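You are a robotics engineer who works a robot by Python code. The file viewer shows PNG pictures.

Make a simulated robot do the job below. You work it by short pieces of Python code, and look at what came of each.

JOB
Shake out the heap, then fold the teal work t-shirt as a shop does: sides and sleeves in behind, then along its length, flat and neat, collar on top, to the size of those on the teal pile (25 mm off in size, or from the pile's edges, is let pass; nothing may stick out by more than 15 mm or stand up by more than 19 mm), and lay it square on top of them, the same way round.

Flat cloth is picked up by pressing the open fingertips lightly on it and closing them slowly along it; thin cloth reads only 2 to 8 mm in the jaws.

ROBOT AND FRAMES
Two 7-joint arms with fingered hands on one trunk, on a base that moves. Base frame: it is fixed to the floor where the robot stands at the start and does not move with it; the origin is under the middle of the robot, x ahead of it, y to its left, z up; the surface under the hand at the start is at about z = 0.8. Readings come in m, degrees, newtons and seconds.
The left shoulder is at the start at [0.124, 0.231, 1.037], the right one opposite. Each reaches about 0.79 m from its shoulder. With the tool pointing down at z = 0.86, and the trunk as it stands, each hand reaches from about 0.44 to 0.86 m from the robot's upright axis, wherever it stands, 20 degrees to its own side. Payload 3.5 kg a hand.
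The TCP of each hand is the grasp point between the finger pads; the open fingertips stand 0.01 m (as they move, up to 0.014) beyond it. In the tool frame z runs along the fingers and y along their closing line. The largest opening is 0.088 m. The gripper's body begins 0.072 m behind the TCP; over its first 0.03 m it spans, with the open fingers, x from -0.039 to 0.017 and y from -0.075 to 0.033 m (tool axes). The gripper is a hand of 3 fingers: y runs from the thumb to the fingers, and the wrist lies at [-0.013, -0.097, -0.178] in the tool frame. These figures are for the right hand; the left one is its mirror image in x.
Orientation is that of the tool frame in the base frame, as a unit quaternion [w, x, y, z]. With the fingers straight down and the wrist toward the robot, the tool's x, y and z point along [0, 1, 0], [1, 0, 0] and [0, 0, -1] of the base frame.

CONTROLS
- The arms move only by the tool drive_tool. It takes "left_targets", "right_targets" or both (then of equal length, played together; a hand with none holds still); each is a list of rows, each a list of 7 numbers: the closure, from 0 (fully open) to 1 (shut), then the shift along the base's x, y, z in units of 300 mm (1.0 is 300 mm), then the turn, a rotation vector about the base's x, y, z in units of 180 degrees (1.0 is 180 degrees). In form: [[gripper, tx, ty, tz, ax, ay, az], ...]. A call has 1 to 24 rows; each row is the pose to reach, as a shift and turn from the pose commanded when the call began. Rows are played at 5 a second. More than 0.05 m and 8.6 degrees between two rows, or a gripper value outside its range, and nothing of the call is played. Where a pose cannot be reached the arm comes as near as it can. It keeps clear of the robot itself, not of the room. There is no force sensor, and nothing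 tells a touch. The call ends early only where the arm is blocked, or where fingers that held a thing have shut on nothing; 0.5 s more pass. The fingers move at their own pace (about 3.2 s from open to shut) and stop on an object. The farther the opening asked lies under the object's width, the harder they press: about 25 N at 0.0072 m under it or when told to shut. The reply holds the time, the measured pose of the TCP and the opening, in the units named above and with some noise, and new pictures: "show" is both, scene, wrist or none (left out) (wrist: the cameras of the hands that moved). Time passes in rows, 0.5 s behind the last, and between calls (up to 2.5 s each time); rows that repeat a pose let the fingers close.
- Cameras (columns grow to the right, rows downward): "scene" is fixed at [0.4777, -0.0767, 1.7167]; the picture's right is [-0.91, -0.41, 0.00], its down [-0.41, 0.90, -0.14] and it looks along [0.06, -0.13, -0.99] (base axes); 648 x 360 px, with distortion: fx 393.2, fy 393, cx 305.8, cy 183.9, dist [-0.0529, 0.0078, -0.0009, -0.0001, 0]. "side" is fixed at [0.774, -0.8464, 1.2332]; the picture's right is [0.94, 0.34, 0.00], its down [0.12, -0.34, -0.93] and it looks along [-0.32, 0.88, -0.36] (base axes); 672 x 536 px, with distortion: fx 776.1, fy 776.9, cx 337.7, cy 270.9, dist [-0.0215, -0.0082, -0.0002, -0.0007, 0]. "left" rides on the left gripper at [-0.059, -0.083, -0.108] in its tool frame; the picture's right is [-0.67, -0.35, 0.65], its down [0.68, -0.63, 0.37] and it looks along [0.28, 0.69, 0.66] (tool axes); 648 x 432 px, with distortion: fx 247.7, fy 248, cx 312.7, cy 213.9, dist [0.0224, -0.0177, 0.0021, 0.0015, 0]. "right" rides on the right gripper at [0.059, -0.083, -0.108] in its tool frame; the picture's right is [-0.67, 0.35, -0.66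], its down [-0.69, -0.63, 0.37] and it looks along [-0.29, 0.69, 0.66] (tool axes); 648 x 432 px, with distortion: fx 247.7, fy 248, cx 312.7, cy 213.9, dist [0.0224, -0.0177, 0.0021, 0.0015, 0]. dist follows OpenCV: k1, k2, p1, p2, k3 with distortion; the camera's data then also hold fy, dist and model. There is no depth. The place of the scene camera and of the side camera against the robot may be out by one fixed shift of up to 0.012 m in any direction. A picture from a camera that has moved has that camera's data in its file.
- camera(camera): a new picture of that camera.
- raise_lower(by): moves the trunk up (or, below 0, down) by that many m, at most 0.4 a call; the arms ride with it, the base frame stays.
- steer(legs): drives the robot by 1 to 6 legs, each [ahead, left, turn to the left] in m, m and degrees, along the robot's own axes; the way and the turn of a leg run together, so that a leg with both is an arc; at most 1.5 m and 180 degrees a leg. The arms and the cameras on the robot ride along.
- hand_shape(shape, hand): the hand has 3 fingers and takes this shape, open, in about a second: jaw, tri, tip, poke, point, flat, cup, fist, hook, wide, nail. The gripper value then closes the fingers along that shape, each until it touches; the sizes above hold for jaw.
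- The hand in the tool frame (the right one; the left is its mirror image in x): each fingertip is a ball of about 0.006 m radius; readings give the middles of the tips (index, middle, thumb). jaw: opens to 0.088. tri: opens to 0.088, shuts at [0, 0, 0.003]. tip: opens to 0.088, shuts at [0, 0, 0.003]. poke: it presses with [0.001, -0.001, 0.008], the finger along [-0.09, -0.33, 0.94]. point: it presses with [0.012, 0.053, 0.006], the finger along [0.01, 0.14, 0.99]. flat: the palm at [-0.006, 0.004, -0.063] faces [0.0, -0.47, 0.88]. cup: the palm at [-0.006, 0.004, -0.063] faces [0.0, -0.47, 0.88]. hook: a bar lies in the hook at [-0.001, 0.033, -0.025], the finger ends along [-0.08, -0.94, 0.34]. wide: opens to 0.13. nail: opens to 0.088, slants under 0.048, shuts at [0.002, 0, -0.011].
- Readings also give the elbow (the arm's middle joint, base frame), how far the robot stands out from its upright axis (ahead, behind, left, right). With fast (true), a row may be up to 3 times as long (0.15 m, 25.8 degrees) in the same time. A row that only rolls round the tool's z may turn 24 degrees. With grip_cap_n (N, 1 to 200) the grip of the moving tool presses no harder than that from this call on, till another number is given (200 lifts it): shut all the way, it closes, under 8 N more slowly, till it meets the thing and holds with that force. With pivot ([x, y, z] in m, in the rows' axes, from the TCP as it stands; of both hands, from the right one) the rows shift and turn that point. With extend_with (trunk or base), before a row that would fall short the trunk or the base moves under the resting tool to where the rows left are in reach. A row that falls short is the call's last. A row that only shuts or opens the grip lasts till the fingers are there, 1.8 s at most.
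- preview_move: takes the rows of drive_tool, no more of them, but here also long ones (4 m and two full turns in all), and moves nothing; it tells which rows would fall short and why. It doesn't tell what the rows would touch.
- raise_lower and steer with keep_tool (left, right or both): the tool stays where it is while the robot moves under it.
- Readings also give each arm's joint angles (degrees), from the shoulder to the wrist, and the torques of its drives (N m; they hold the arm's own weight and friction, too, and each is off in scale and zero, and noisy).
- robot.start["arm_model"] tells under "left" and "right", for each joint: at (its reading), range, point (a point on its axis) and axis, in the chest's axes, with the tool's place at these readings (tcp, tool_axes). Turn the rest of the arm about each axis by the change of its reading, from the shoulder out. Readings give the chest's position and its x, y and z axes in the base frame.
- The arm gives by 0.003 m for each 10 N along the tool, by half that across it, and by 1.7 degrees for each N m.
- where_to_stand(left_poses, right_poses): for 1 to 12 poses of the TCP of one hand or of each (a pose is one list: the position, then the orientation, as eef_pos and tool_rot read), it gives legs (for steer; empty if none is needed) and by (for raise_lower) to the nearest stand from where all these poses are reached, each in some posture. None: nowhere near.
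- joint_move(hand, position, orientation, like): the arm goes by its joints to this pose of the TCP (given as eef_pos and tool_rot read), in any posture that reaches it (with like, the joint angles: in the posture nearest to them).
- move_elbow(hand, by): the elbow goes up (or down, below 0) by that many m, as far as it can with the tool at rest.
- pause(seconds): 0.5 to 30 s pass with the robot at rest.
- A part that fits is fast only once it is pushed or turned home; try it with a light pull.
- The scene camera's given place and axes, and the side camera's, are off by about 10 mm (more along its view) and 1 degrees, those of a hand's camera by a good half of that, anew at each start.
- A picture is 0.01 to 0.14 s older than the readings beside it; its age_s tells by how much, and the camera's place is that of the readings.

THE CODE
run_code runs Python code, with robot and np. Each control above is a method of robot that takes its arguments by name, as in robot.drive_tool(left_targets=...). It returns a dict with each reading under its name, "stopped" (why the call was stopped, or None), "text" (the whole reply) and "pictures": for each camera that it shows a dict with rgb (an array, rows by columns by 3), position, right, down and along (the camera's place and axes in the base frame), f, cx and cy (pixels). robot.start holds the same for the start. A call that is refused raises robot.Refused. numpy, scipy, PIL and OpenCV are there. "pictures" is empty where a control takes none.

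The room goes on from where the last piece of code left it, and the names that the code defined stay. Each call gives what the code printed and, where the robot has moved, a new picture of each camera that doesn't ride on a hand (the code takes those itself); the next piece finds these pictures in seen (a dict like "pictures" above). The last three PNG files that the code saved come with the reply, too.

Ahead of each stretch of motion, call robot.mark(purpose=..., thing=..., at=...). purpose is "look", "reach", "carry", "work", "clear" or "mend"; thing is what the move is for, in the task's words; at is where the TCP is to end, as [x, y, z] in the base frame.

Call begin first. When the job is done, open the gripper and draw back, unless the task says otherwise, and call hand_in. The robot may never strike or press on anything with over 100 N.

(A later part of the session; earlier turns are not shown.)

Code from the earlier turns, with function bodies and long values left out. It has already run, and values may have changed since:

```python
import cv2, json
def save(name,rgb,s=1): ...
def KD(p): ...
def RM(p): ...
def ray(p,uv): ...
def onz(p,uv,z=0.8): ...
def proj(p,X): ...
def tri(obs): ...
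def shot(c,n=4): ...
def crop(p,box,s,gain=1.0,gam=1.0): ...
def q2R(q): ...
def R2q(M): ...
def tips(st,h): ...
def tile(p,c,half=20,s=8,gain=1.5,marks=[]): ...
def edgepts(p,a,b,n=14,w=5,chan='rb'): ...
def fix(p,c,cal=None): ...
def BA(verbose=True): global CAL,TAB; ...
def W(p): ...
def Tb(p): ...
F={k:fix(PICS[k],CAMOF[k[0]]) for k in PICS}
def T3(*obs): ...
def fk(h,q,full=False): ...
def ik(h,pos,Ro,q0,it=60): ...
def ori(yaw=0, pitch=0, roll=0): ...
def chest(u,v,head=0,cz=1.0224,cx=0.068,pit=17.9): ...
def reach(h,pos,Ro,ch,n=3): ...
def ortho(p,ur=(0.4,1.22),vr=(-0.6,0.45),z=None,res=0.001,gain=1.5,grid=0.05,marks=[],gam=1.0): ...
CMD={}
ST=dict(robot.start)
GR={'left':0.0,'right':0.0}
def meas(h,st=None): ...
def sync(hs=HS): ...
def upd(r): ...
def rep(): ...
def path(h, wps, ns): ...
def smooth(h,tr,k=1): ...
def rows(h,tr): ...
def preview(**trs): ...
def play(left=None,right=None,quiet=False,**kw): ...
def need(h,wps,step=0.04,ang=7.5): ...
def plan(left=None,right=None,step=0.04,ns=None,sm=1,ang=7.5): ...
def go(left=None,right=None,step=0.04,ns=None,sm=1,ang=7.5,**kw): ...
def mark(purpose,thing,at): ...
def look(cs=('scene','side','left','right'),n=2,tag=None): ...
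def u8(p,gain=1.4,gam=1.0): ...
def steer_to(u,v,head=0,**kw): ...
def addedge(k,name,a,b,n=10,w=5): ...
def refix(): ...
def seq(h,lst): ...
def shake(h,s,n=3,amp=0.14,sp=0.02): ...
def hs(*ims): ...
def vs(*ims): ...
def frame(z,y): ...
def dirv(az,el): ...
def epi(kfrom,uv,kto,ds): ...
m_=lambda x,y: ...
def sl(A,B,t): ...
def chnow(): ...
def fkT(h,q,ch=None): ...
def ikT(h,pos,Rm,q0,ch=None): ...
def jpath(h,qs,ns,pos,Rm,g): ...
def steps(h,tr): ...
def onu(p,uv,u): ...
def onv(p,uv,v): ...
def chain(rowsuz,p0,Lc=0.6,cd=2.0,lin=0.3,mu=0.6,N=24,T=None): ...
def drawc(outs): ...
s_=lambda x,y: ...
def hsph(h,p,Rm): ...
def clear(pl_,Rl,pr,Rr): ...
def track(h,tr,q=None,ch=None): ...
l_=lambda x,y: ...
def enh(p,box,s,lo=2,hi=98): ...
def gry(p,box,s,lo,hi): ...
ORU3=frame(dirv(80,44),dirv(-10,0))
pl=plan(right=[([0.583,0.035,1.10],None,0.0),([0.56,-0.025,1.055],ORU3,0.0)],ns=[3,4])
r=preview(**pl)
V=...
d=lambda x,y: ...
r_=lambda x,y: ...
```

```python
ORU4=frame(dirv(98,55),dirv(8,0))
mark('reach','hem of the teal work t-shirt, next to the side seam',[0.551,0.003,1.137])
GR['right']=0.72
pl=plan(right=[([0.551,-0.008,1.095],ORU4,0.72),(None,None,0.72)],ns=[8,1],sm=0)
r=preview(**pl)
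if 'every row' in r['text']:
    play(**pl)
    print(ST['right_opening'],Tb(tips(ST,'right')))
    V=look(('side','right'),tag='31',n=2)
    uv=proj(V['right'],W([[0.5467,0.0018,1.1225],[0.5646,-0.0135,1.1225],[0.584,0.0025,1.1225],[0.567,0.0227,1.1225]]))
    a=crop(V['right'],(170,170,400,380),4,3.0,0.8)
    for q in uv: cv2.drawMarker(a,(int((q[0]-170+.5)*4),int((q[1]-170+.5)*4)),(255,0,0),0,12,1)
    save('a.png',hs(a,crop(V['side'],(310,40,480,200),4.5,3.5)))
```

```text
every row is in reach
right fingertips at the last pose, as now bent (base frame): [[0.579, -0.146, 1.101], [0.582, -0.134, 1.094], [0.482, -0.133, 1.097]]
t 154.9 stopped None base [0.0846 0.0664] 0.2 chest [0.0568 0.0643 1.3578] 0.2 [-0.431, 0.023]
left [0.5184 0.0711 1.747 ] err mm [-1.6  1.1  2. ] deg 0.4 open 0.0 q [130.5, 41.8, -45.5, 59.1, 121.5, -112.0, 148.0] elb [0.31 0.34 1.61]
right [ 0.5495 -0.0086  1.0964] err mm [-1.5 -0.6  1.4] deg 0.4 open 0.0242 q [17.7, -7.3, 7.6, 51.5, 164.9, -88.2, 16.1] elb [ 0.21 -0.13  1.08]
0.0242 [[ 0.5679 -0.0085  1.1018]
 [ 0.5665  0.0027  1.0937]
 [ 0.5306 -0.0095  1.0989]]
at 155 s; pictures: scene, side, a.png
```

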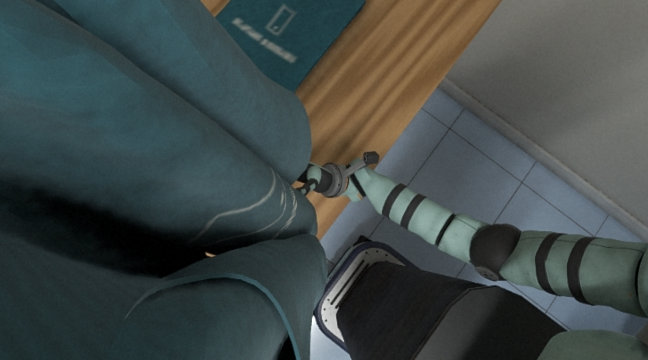

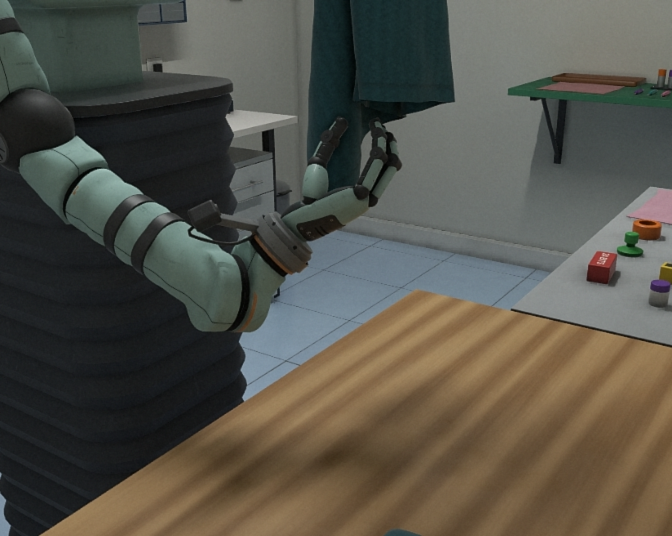

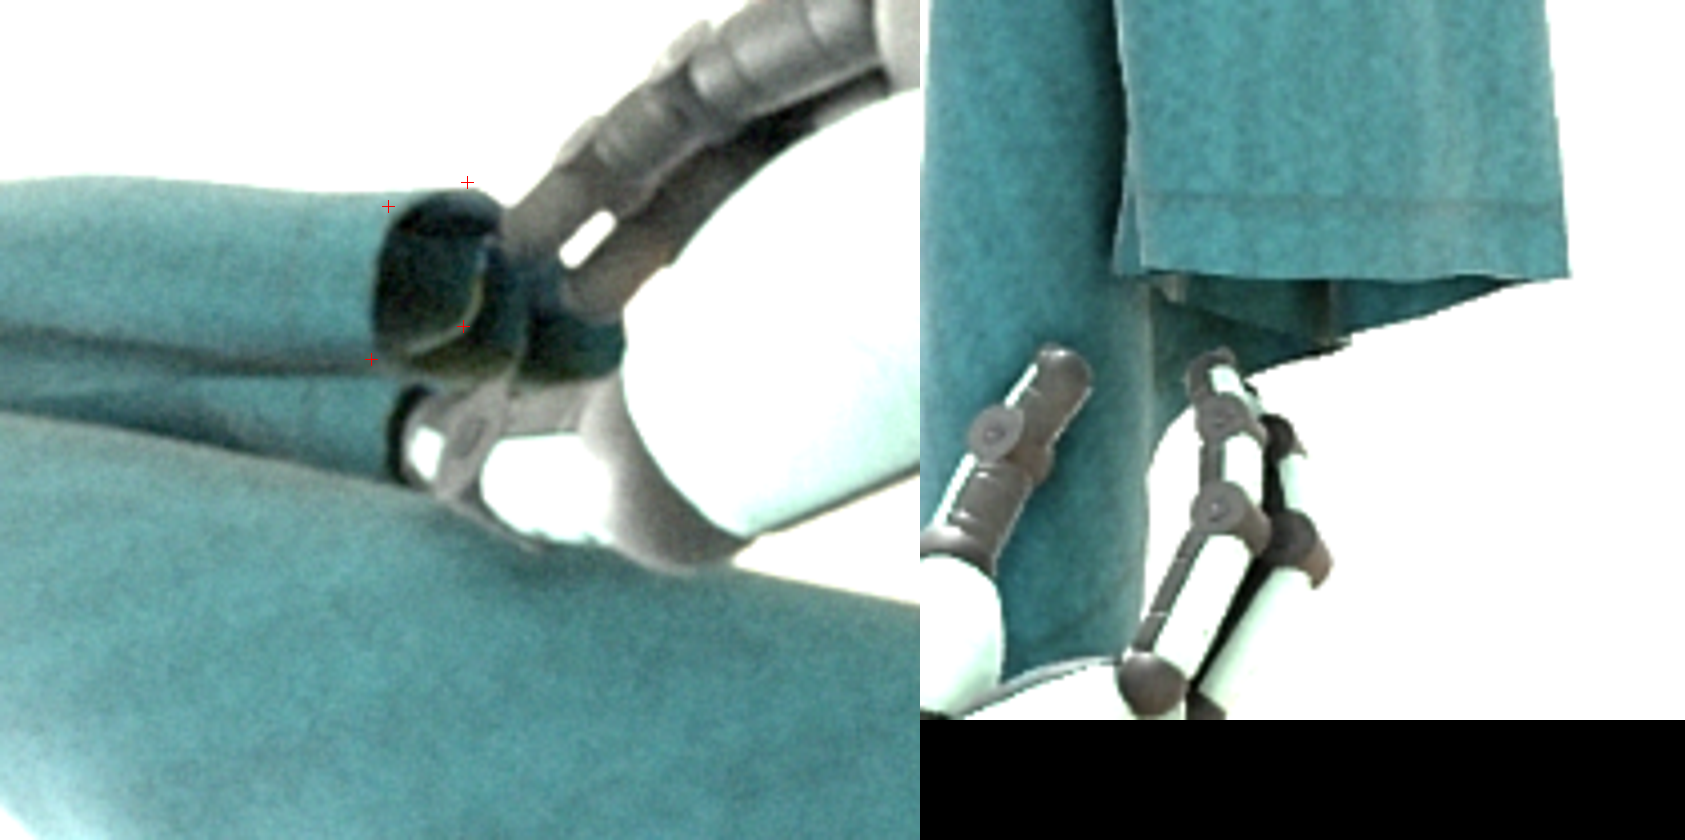

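```python
go(right=[([0.5515,0.0,1.112],None,0.72),([0.5515,0.004,1.139],None,0.72)],ns=[2,3],sm=0,quiet=True)
V=look(('side','right'),n=1)
a=hs(crop(V['right'],(170,170,400,380),3,3.0,0.8),crop(V['side'],(310,30,480,170),4.5,3.5))
go(right=[(None,None,1)],ns=[1],sm=0)
print(ST['right_opening'],ST['right_fingertips'])
V=look(('side','right'),n=1)
save('a.png',vs(a,hs(crop(V['right'],(170,170,400,380),3,3.0,0.8),crop(V['side'],(310,30,480,170),4.5,3.5))))
```

```text
t 158.9 stopped None base [0.0846 0.0664] 0.2 chest [0.0565 0.0642 1.3577] 0.2 [-0.431, 0.023]
left [0.5182 0.071  1.7471] err mm [-1.8  1.   2.1] deg 0.4 open 0.0 q [130.5, 41.8, -45.5, 59.0, 121.5, -112.0, 148.0] elb [0.31 0.34 1.61]
right [0.5495 0.0035 1.1402] err mm [-2.  -0.5  1.2] deg 0.4 open 0.0 q [13.6, -6.2, -0.4, 65.8, 163.0, -74.0, 14.1] elb [ 0.19 -0.14  1.07]
0.0 [[0.0059, 0.0032, 0.004], [-0.0101, 0.0015, 0.0038], [-0.0004, -0.0009, 0.0024]]
at 159 s; pictures: scene, side, a.png
```

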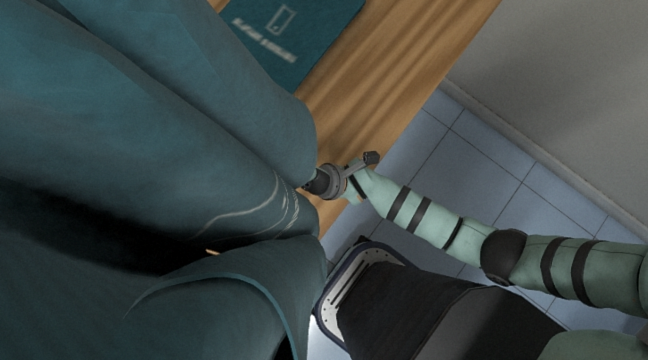

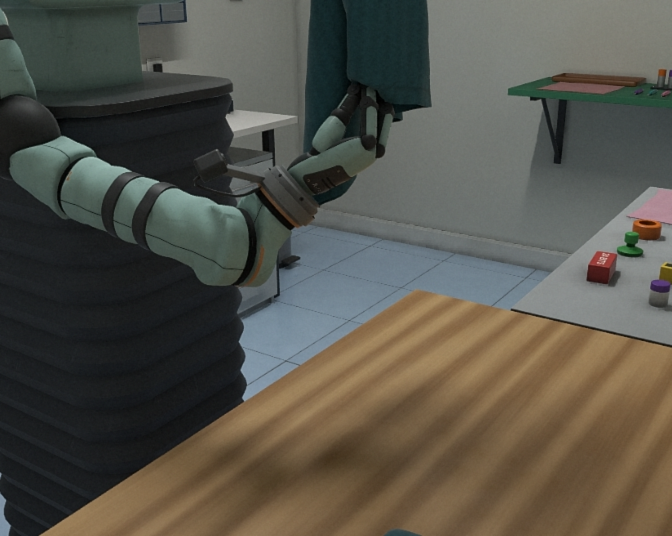

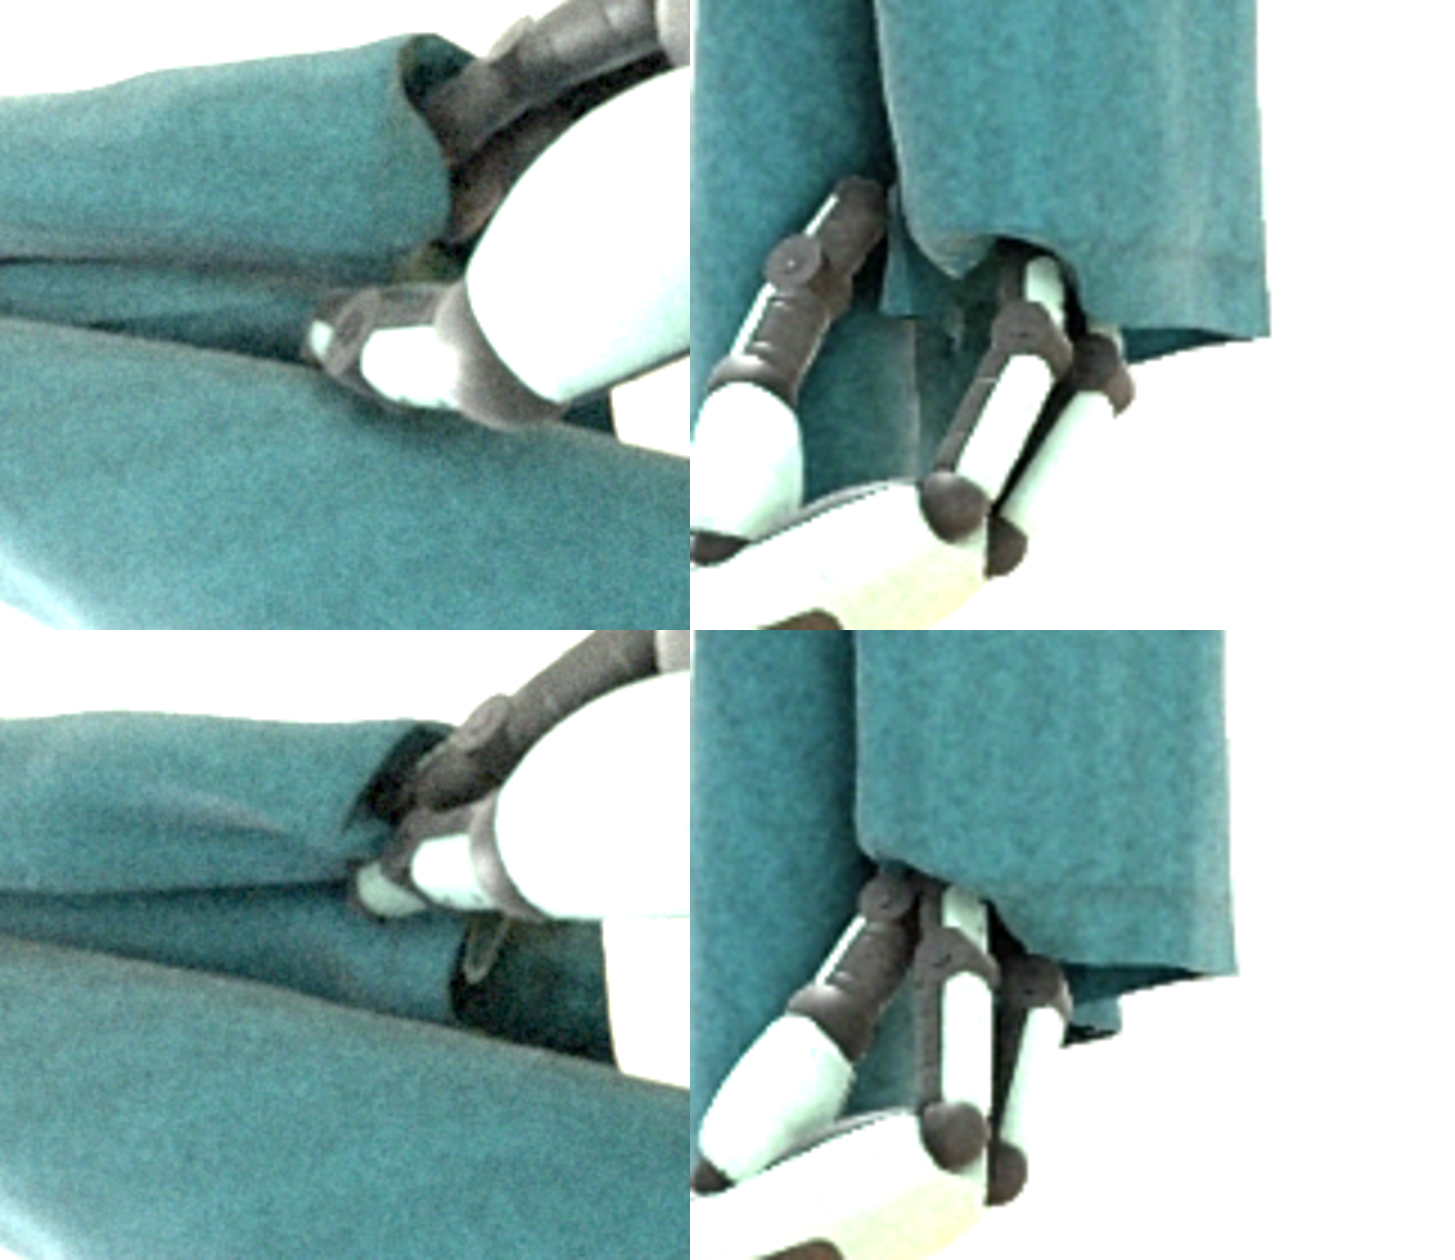

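```python
mark('work','spread the t-shirt by one side',[0.56,-0.10,1.15])
pl=plan(right=[([0.555,-0.10,1.15],frame(dirv(92,38),dirv(2,0)),1)],step=0.02)
play(**pl)
V=look(('side','right'),tag='32',n=1)
save('a.png',hs(crop(V['right'],(0,130,400,432),2.6,2.4,0.9),crop(V['side'],(280,0,500,220),3.5,3.5)))
```

```text
t 161.1 stopped None base [0.0846 0.0664] 0.2 chest [0.0564 0.0629 1.3574] 0.2 [-0.431, 0.023]
left [0.5182 0.0693 1.747 ] err mm [-1.8 -0.7  2. ] deg 0.4 open 0.0 q [130.6, 41.7, -45.5, 58.9, 121.5, -112.0, 147.9] elb [0.31 0.34 1.61]
right [ 0.5535 -0.102   1.1512] err mm [-1.5 -2.   1.2] deg 0.3 open 0.0 q [9.2, 10.2, 1.9, 79.2, 155.7, -65.7, 18.4] elb [ 0.17 -0.23  1.07]
at 162 s; pictures: scene, side, a.png
```

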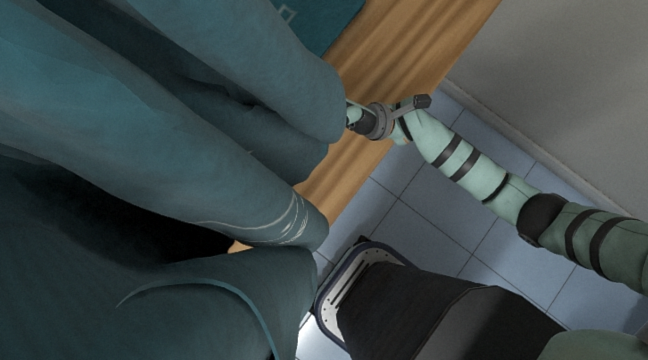

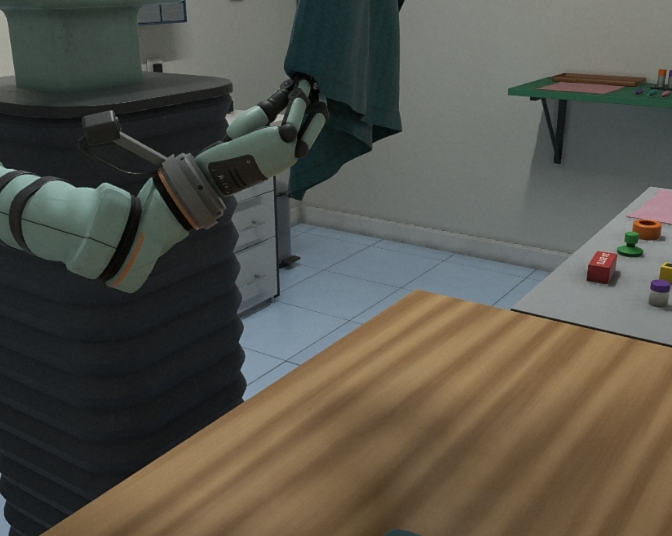

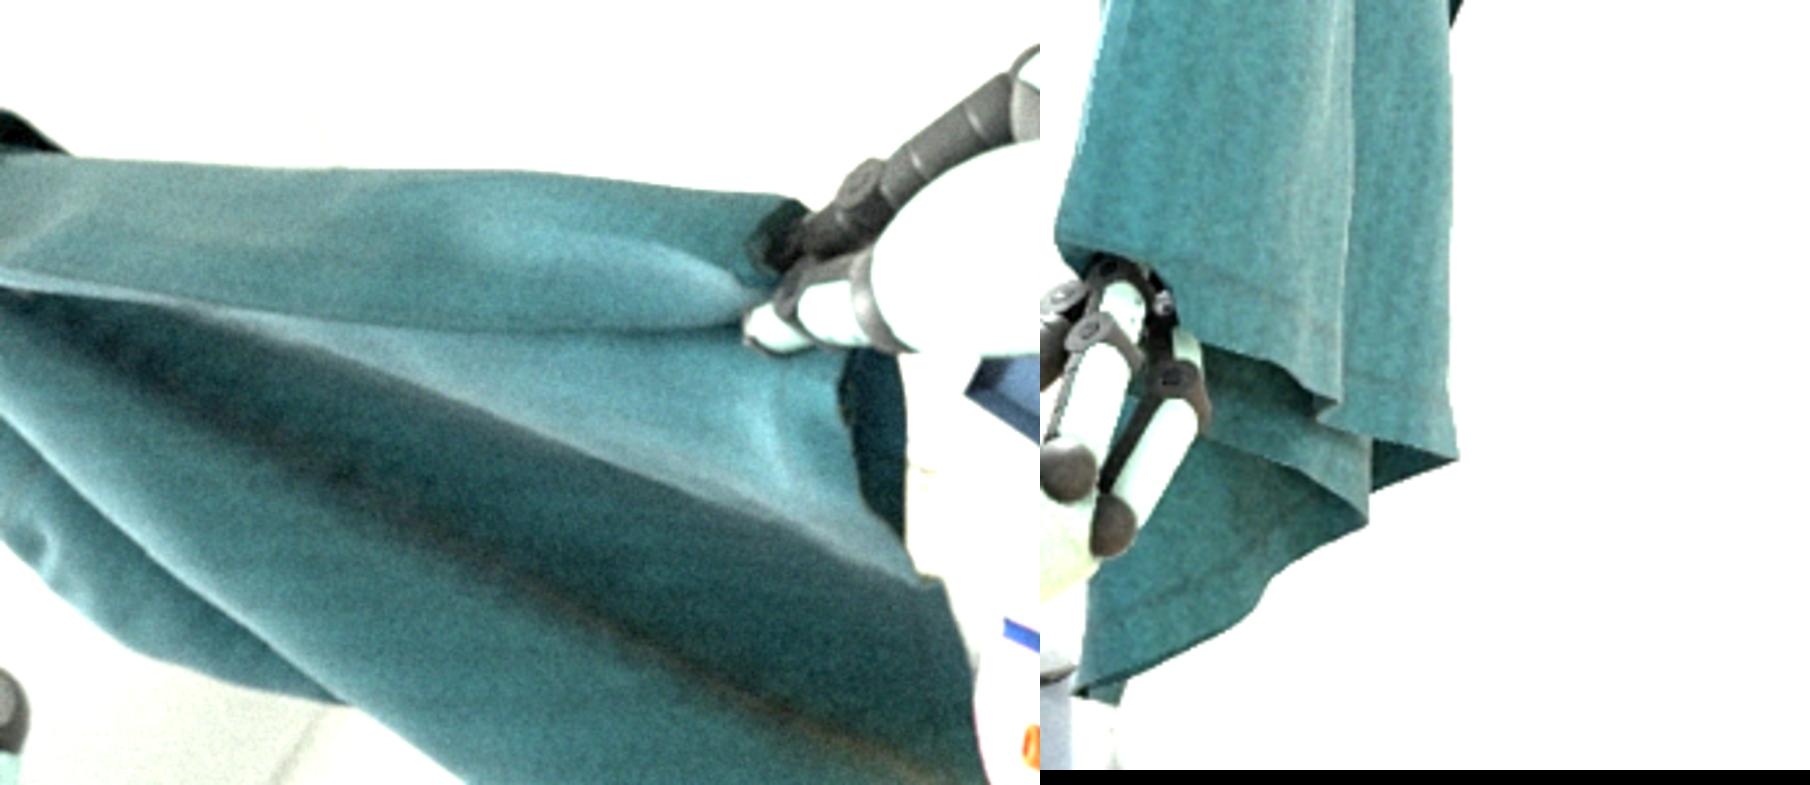

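```python
OLs=frame(dirv(-72,-20),dirv(12,-25));ORs=frame(dirv(72,-18),dirv(-12,-35))
def arc(c0,c1,a0,a1,r0,r1,N):
    o=[]
    for t in np.arange(1,N+1)/N:
        c=np.array(c0)+(np.array(c1)-c0)*t;a=np.radians(a0+(a1-a0)*t);r=r0+(r1-r0)*t;o.append((c,np.array([0,np.cos(a),np.sin(a)])*r/2))
    return o
pL,pR=CMD['left'][0],CMD['right'][0];dv=pL-pR;a0=np.degrees(np.arctan2(dv[2],dv[1]));print(np.linalg.norm(dv),a0)
N=20;A=arc((pL+pR)/2,[0.66,-0.005,1.47],a0,-9.5,0.605,0.598,N)
tl=[(c+e+[dv[0]/2*(1-(i+1)/N),0,0],sl(CMD['left'][1],OLs,(i+1)/N),1) for i,(c,e) in enumerate(A)]
tr=[(c-e-[dv[0]/2*(1-(i+1)/N),0,0],sl(CMD['right'][1],ORs,(i+1)/N),1) for i,(c,e) in enumerate(A)]
print(steps('left',tl),steps('right',tr),tl[-1][0],tr[-1][0])
mark('work','spread the t-shirt by one side',tr[-1][0])
r=preview(left=tl,right=tr)
if 'every row' in r['text']:
    play(left=tl,right=tr)
    V=look(tag='33',n=1)
    save('a.png',np.hstack([u8(V['left']),u8(V['right'])]),1.2)
```

```text
0.6197983543056566 74.05460409907715
(np.float64(0.024209109888499274), np.float64(0.43834834205728007)) (np.float64(0.02424782043243541), np.float64(3.2517291009544342)) [0.66   0.2899 1.4207] [ 0.66   -0.2999  1.5193]
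every row is in reach
left fingertips at the last pose, as now bent (base frame): [[0.715, 0.12, 1.425], [0.704, 0.123, 1.413], [0.704, 0.119, 1.424]]
right fingertips at the last pose, as now bent (base frame): [[0.575, -0.447, 1.522], [0.564, -0.445, 1.511], [0.569, -0.445, 1.52]]
t 166.9 stopped None base [0.0846 0.0664] 0.2 chest [0.0579 0.0641 1.3561] 0.3 [-0.431, 0.023]
left [0.6592 0.2902 1.4225] err mm [-0.8  0.3  1.8] deg 0.4 open 0.0 q [61.7, 66.3, -25.7, 93.9, 102.5, -72.0, 119.3] elb [0.3  0.53 1.36]
right [ 0.659  -0.3003  1.5202] err mm [-1.  -0.4  0.9] deg 0.3 open 0.0 q [80.2, 73.0, -30.3, 60.0, 130.7, -95.6, 109.7] elb [ 0.3  -0.4   1.44]
at 168 s; pictures: scene, side, a.png
```

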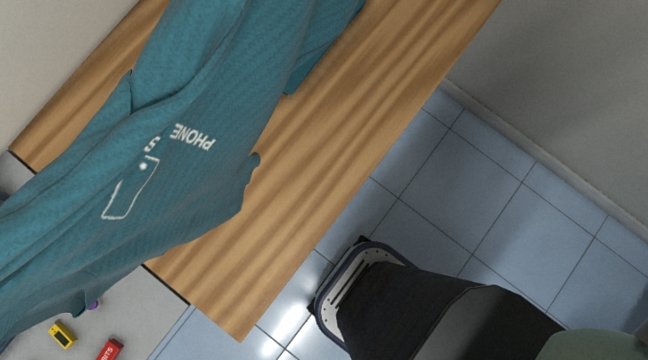

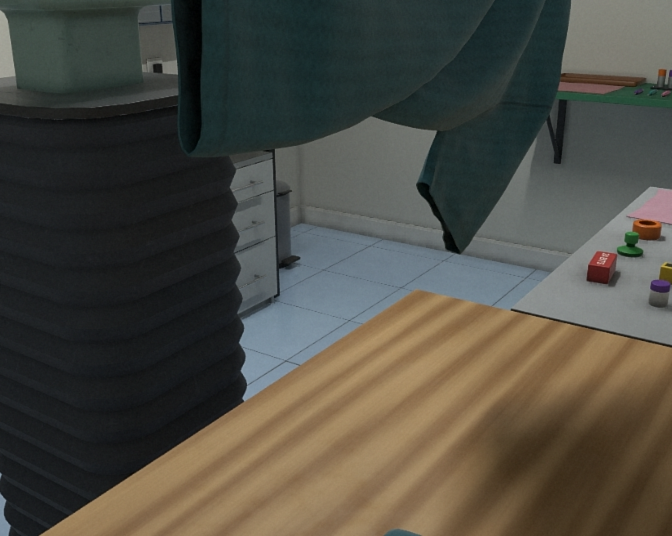

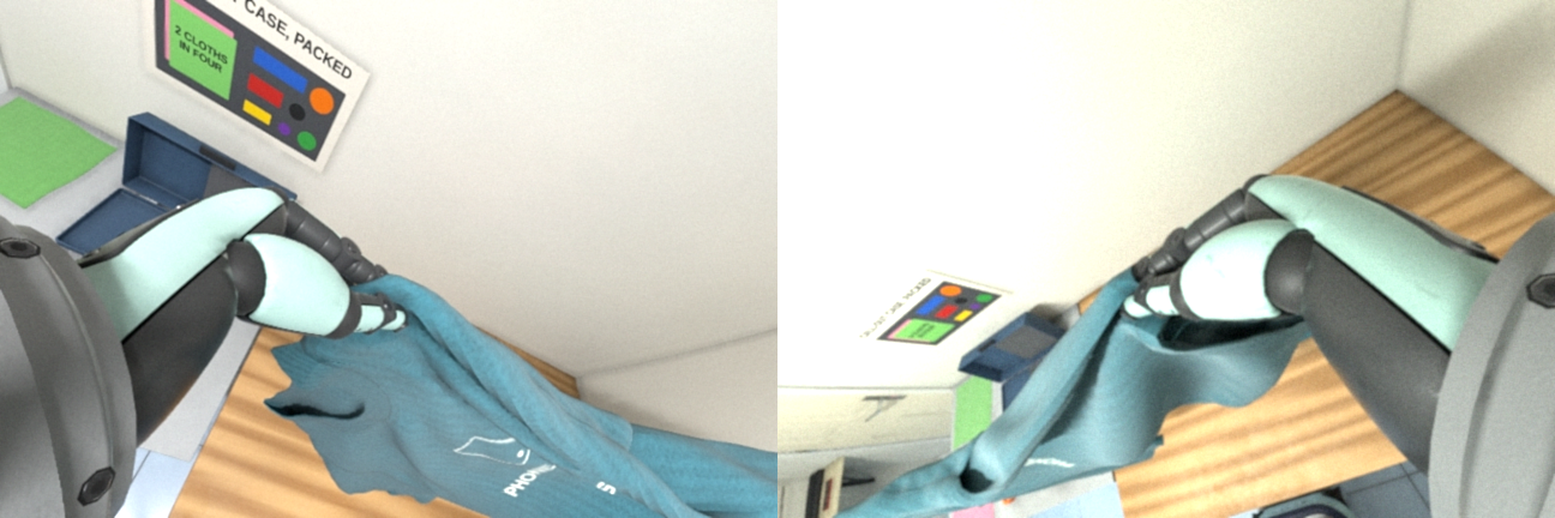

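```python
upd(robot.pause(seconds=1.0))
V=look(tag='34',n=2)
save('a.png',crop(V['scene'],(0,0,330,360),3.2,1.9))
save('b.png',vs(crop(V['left'],(200,200,648,432),3,1.7),crop(V['right'],(0,200,480,432),2.8,1.6)))
save('c.png',crop(V['side'],(150,0,600,280),3,3))
print(onu(V['side'],[(192,155),(457,252),(420,185),(378,118)],0.66))
```

```text
[[ 0.66   -0.3408  1.1443]
 [ 0.66   -0.0014  0.9885]
 [ 0.66   -0.0794  1.0706]
 [ 0.66   -0.1476  1.136 ]]
at 169 s; pictures: scene, side, a.png, b.png, c.png
```

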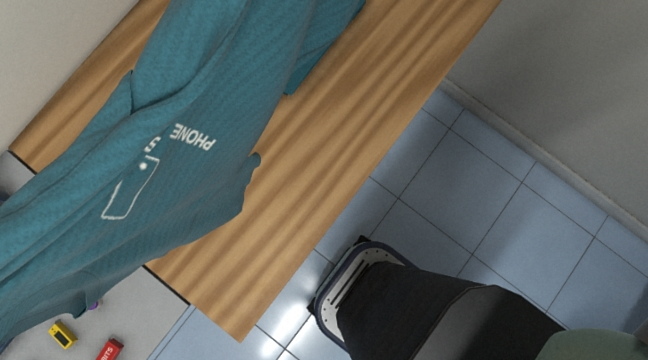

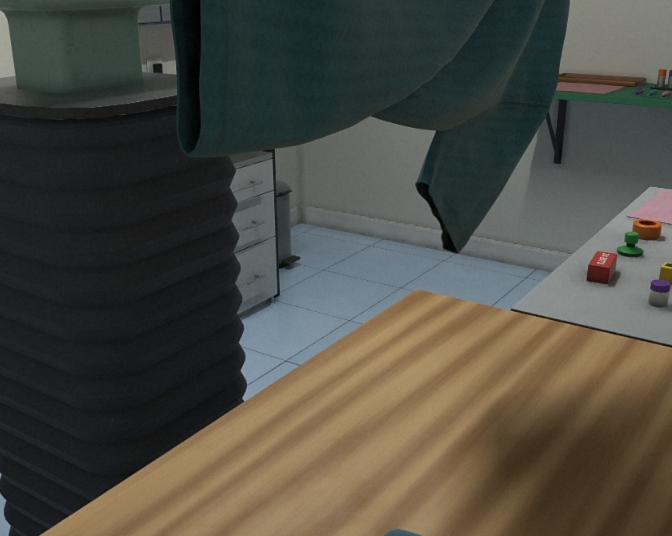

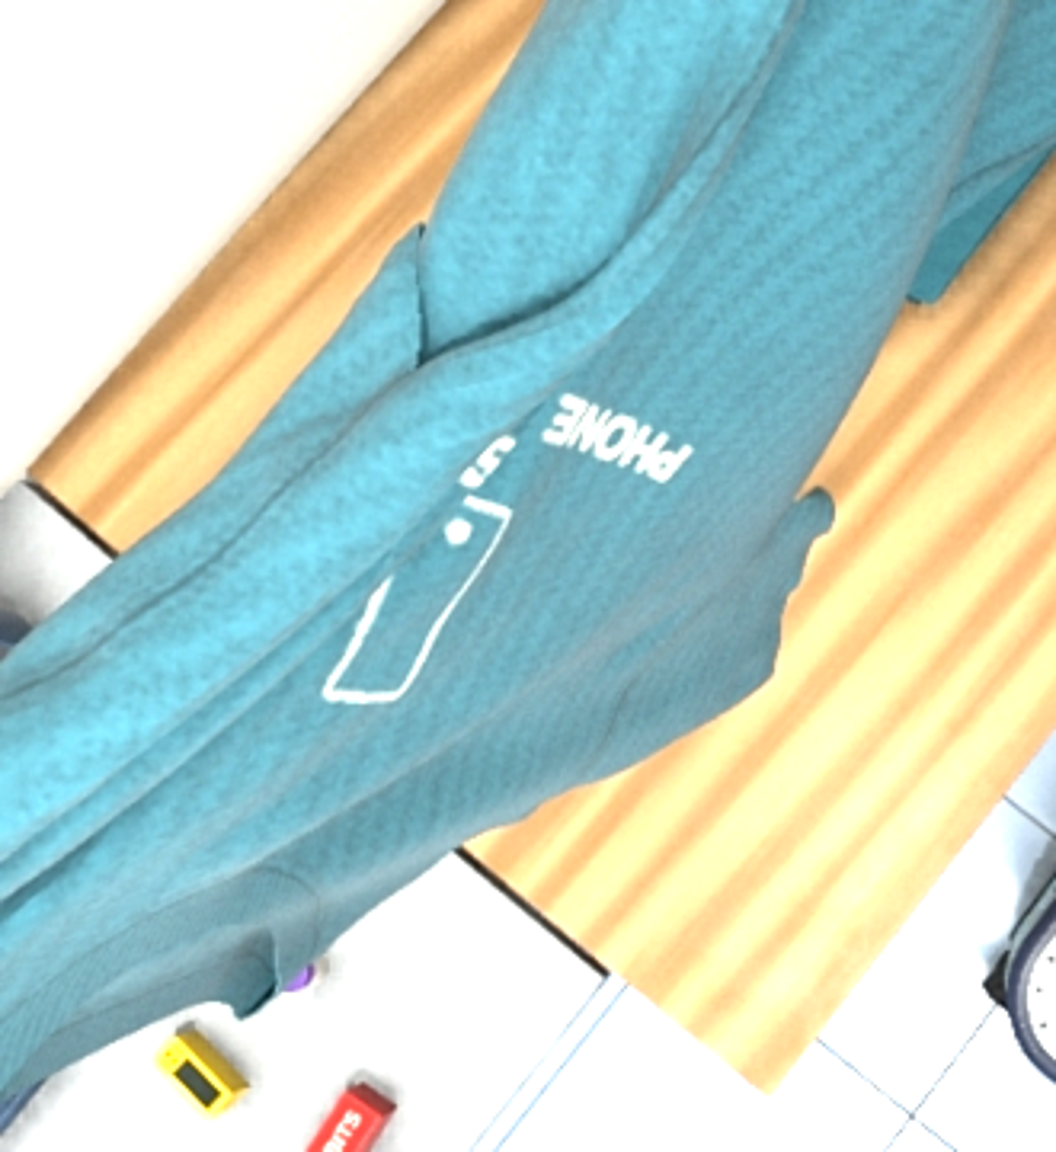

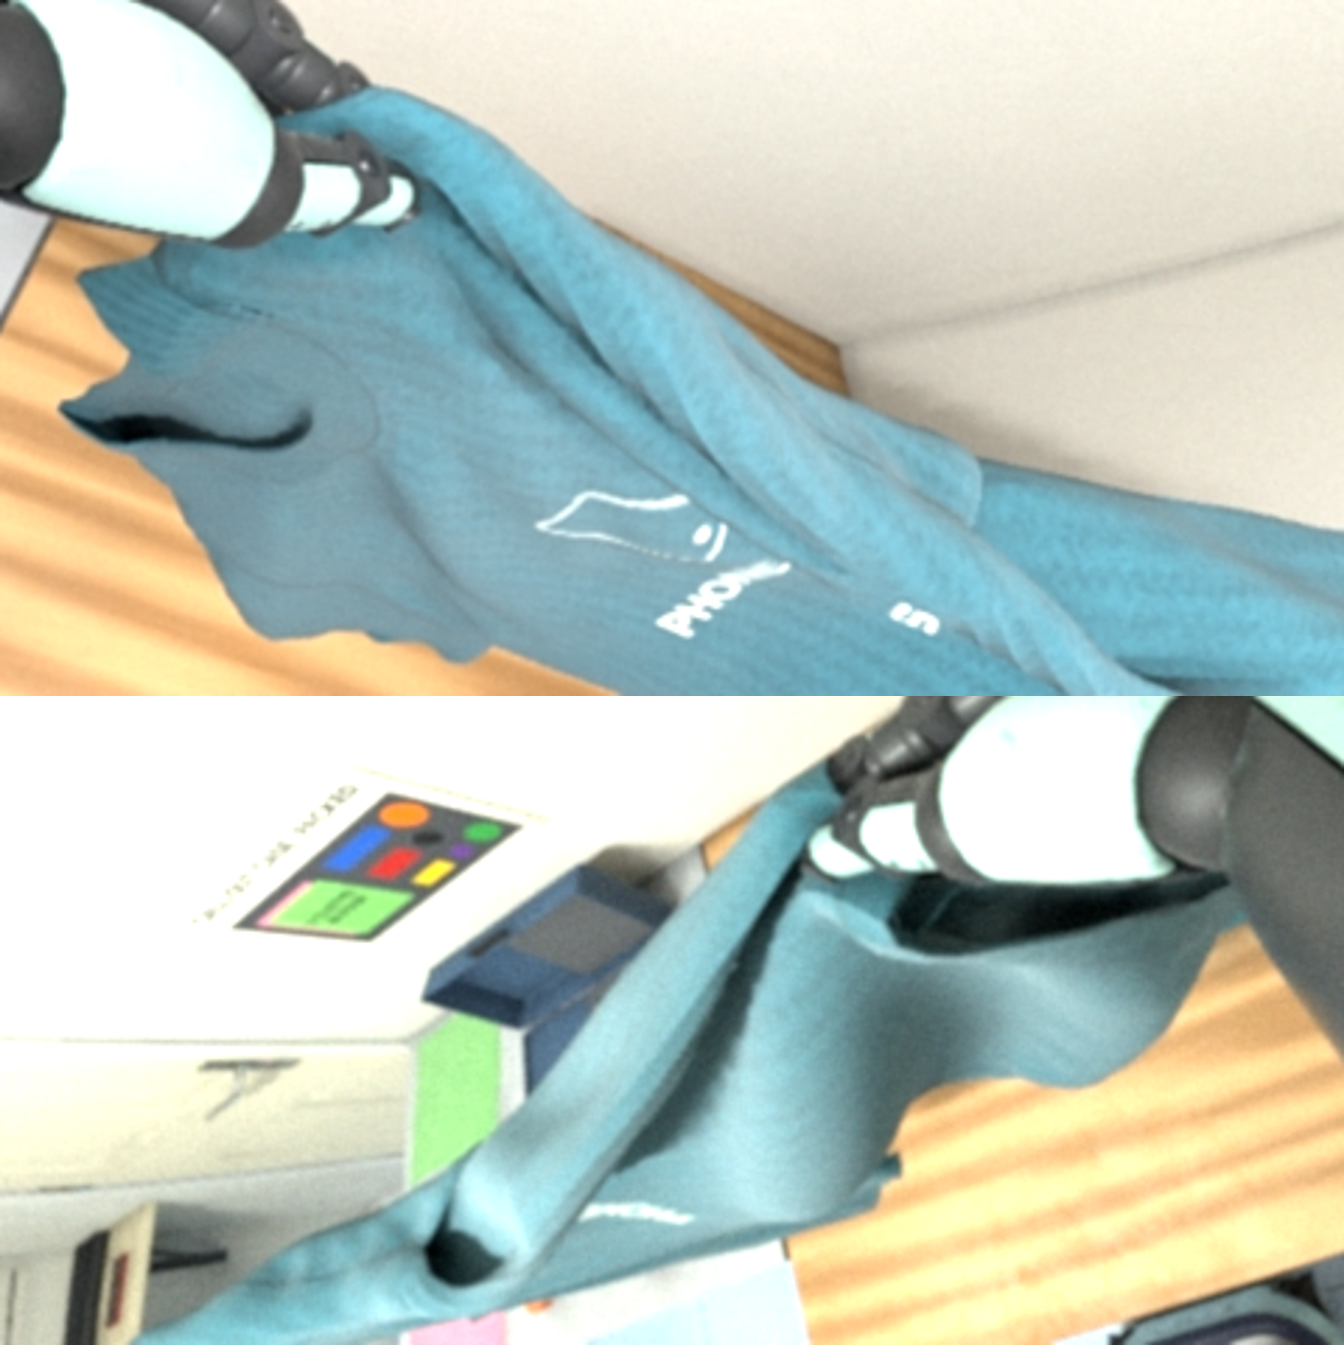

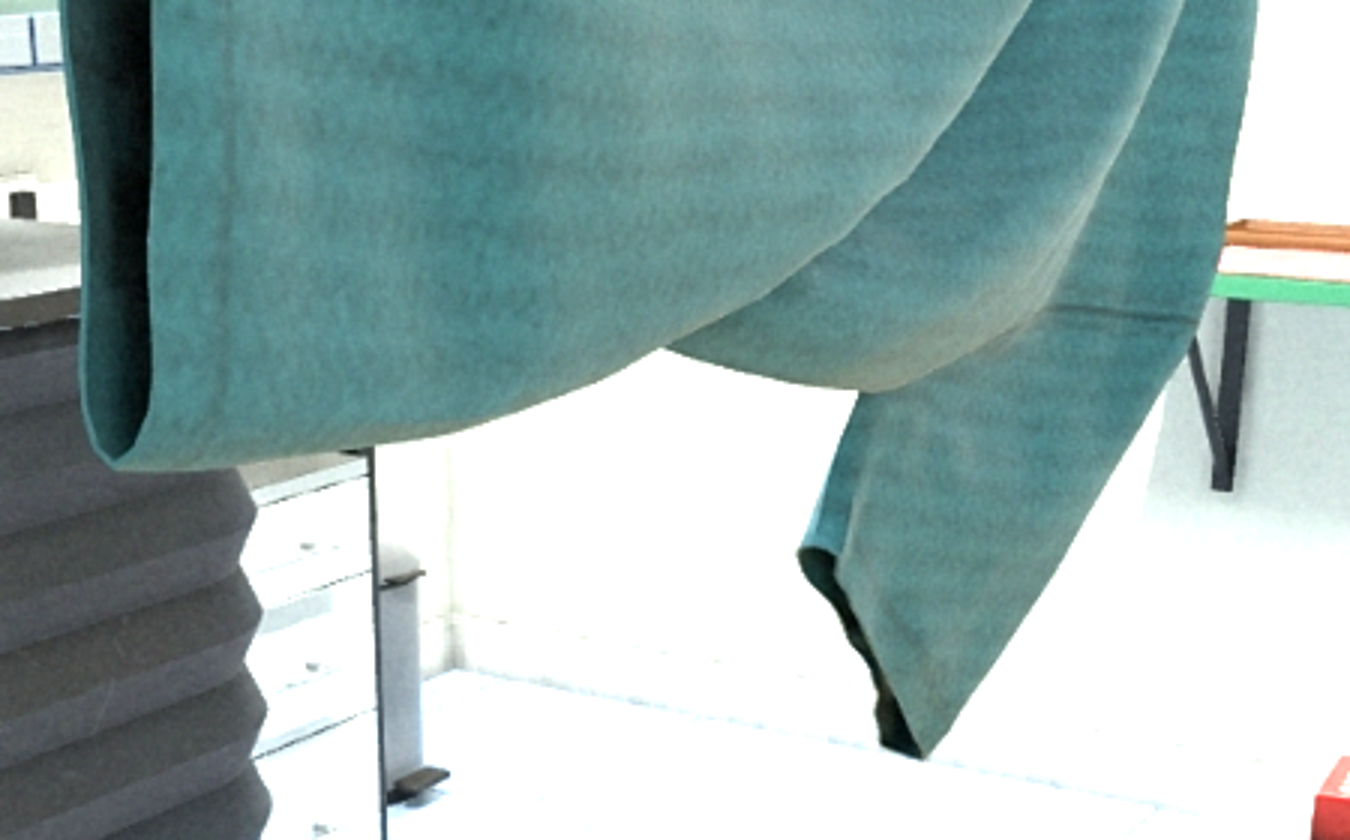

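```python
s_=lambda x,y:('S34',(x/3.2-.34,y/3.2-.34));l_=lambda x,y:('L34',(200+x/3-.33,200+y/3-.33));r_=lambda x,y:('R34',(x/2.8-.32,200+(y-696)/2.8-.32));d=lambda x,y:('D34',(150+x/3-.33,y/3-.33))
print('icon corners',T3(s_(328,692),l_(590,495)),T3(s_(402,697),l_(538,526)))
print('home',T3(s_(458,531),l_(703,535)))
print('P',T3(s_(675,465),l_(675,622)))
print('S',T3(s_(495,452),l_(925,622)))
print('dimple',T3(s_(420,362),l_(972,527)),T3(s_(420,362),r_(450,1275)))
print('cuff?',T3(s_(420,228),l_(978,462)))
print('collar tip low',T3(s_(243,1017),l_(60,407)))
print('far cuff',T3(s_(822,495),d(805,550)),T3(s_(772,672),d(925,757)),T3(l_(465,660),d(805,550)))
print('hem low',onv(V['side'],[(189,156)],-0.3),onv(V['side'],[(189,156)],-0.25))
```

```text
icon corners (array([0.6477, 0.1474, 1.3305]), [[-0.7, -0.6], [-0.3, 0.9]]) (array([0.6415, 0.1416, 1.2989]), [[-1.0, -0.9], [-0.4, 1.4]])
home (array([0.6533, 0.0852, 1.3198]), [[-0.5, -0.5], [-0.2, 0.6]])
P (array([0.6382, 0.022 , 1.2465]), [[-1.2, -1.2], [-0.4, 1.7]])
S (array([0.636 , 0.056 , 1.3727]), [[-0.5, -0.5], [-0.1, 0.7]])
dimple (array([0.6616, 0.0491, 1.3896]), [[-1.1, -0.9], [-0.3, 1.2]]) (array([0.6523, 0.0474, 1.3877]), [[8.9, 4.6], [-3.6, -4.8]])
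cuff? (array([0.6901, 0.0199, 1.3835]), [[-0.0, -0.1], [0.0, 0.0]])
collar tip low (array([0.6441, 0.2981, 1.2099]), [[-0.6, -0.6], [-0.6, 0.8]])
far cuff (array([ 0.6282, -0.0221,  1.0558]), [[0.4, 0.0], [0.8, -0.0]]) (array([0.6155, 0.0764, 0.9559]), [[-4.5, -0.8], [-8.1, 1.2]]) (array([ 0.6218, -0.0119,  1.0527]), [[-0.0, -0.1], [-0.2, 0.0]])
hem low [[ 0.6168 -0.3     1.1313]] [[ 0.5666 -0.25    1.1164]]
at 169 s; pictures: none, as the robot has not moved
```

```python
mark('work','spread the t-shirt by one side',[0.66,-0.328,1.5])
go(left=[([0.66,0.29,1.42],None,1)],right=[([0.66,-0.328,1.50],None,1)],ns=[4])
upd(robot.pause(seconds=0.7))
V=look(tag='35',n=1)
save('a.png',hs(crop(V['scene'],(0,0,330,360),2.4,1.9),crop(V['side'],(130,0,600,280),1.7,3)))
save('b.png',vs(crop(V['left'],(200,200,648,432),3,1.7),crop(V['right'],(0,200,480,432),2.8,1.6)))
print(ST['left_joint torques'],ST['right_joint torques'],ST['left_fingertips'],ST['right_fingertips'])
```

```text
t 171.0 stopped None base [0.0846 0.0664] 0.2 chest [0.0577 0.0636 1.3561] 0.3 [-0.431, 0.023]
left [0.6588 0.2899 1.422 ] err mm [-1.2 -0.1  2. ] deg 0.4 open 0.0 q [61.6, 66.4, -25.7, 94.0, 102.4, -71.9, 119.3] elb [0.3  0.53 1.36]
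right [ 0.6583 -0.3281  1.5012] err mm [-1.7 -0.1  1.2] deg 0.3 open 0.0 q [76.9, 74.0, -28.7, 57.5, 132.1, -95.6, 104.9] elb [ 0.29 -0.41  1.43]
[12.29, 7.04, 4.42, 2.43, -0.04, 0.46, 0.09] [8.26, 6.81, 6.01, 1.92, 0.12, 0.69, 0.0] [[-0.0052, 0.0036, 0.0028], [0.0097, -0.0014, 0.0035], [-0.0014, -0.0061, 0.0033]] [[0.0067, 0.0031, 0.0038], [-0.0094, -0.0005, 0.0038], [0.0019, -0.0016, 0.0036]]
at 172 s; pictures: scene, side, a.png, b.png
```

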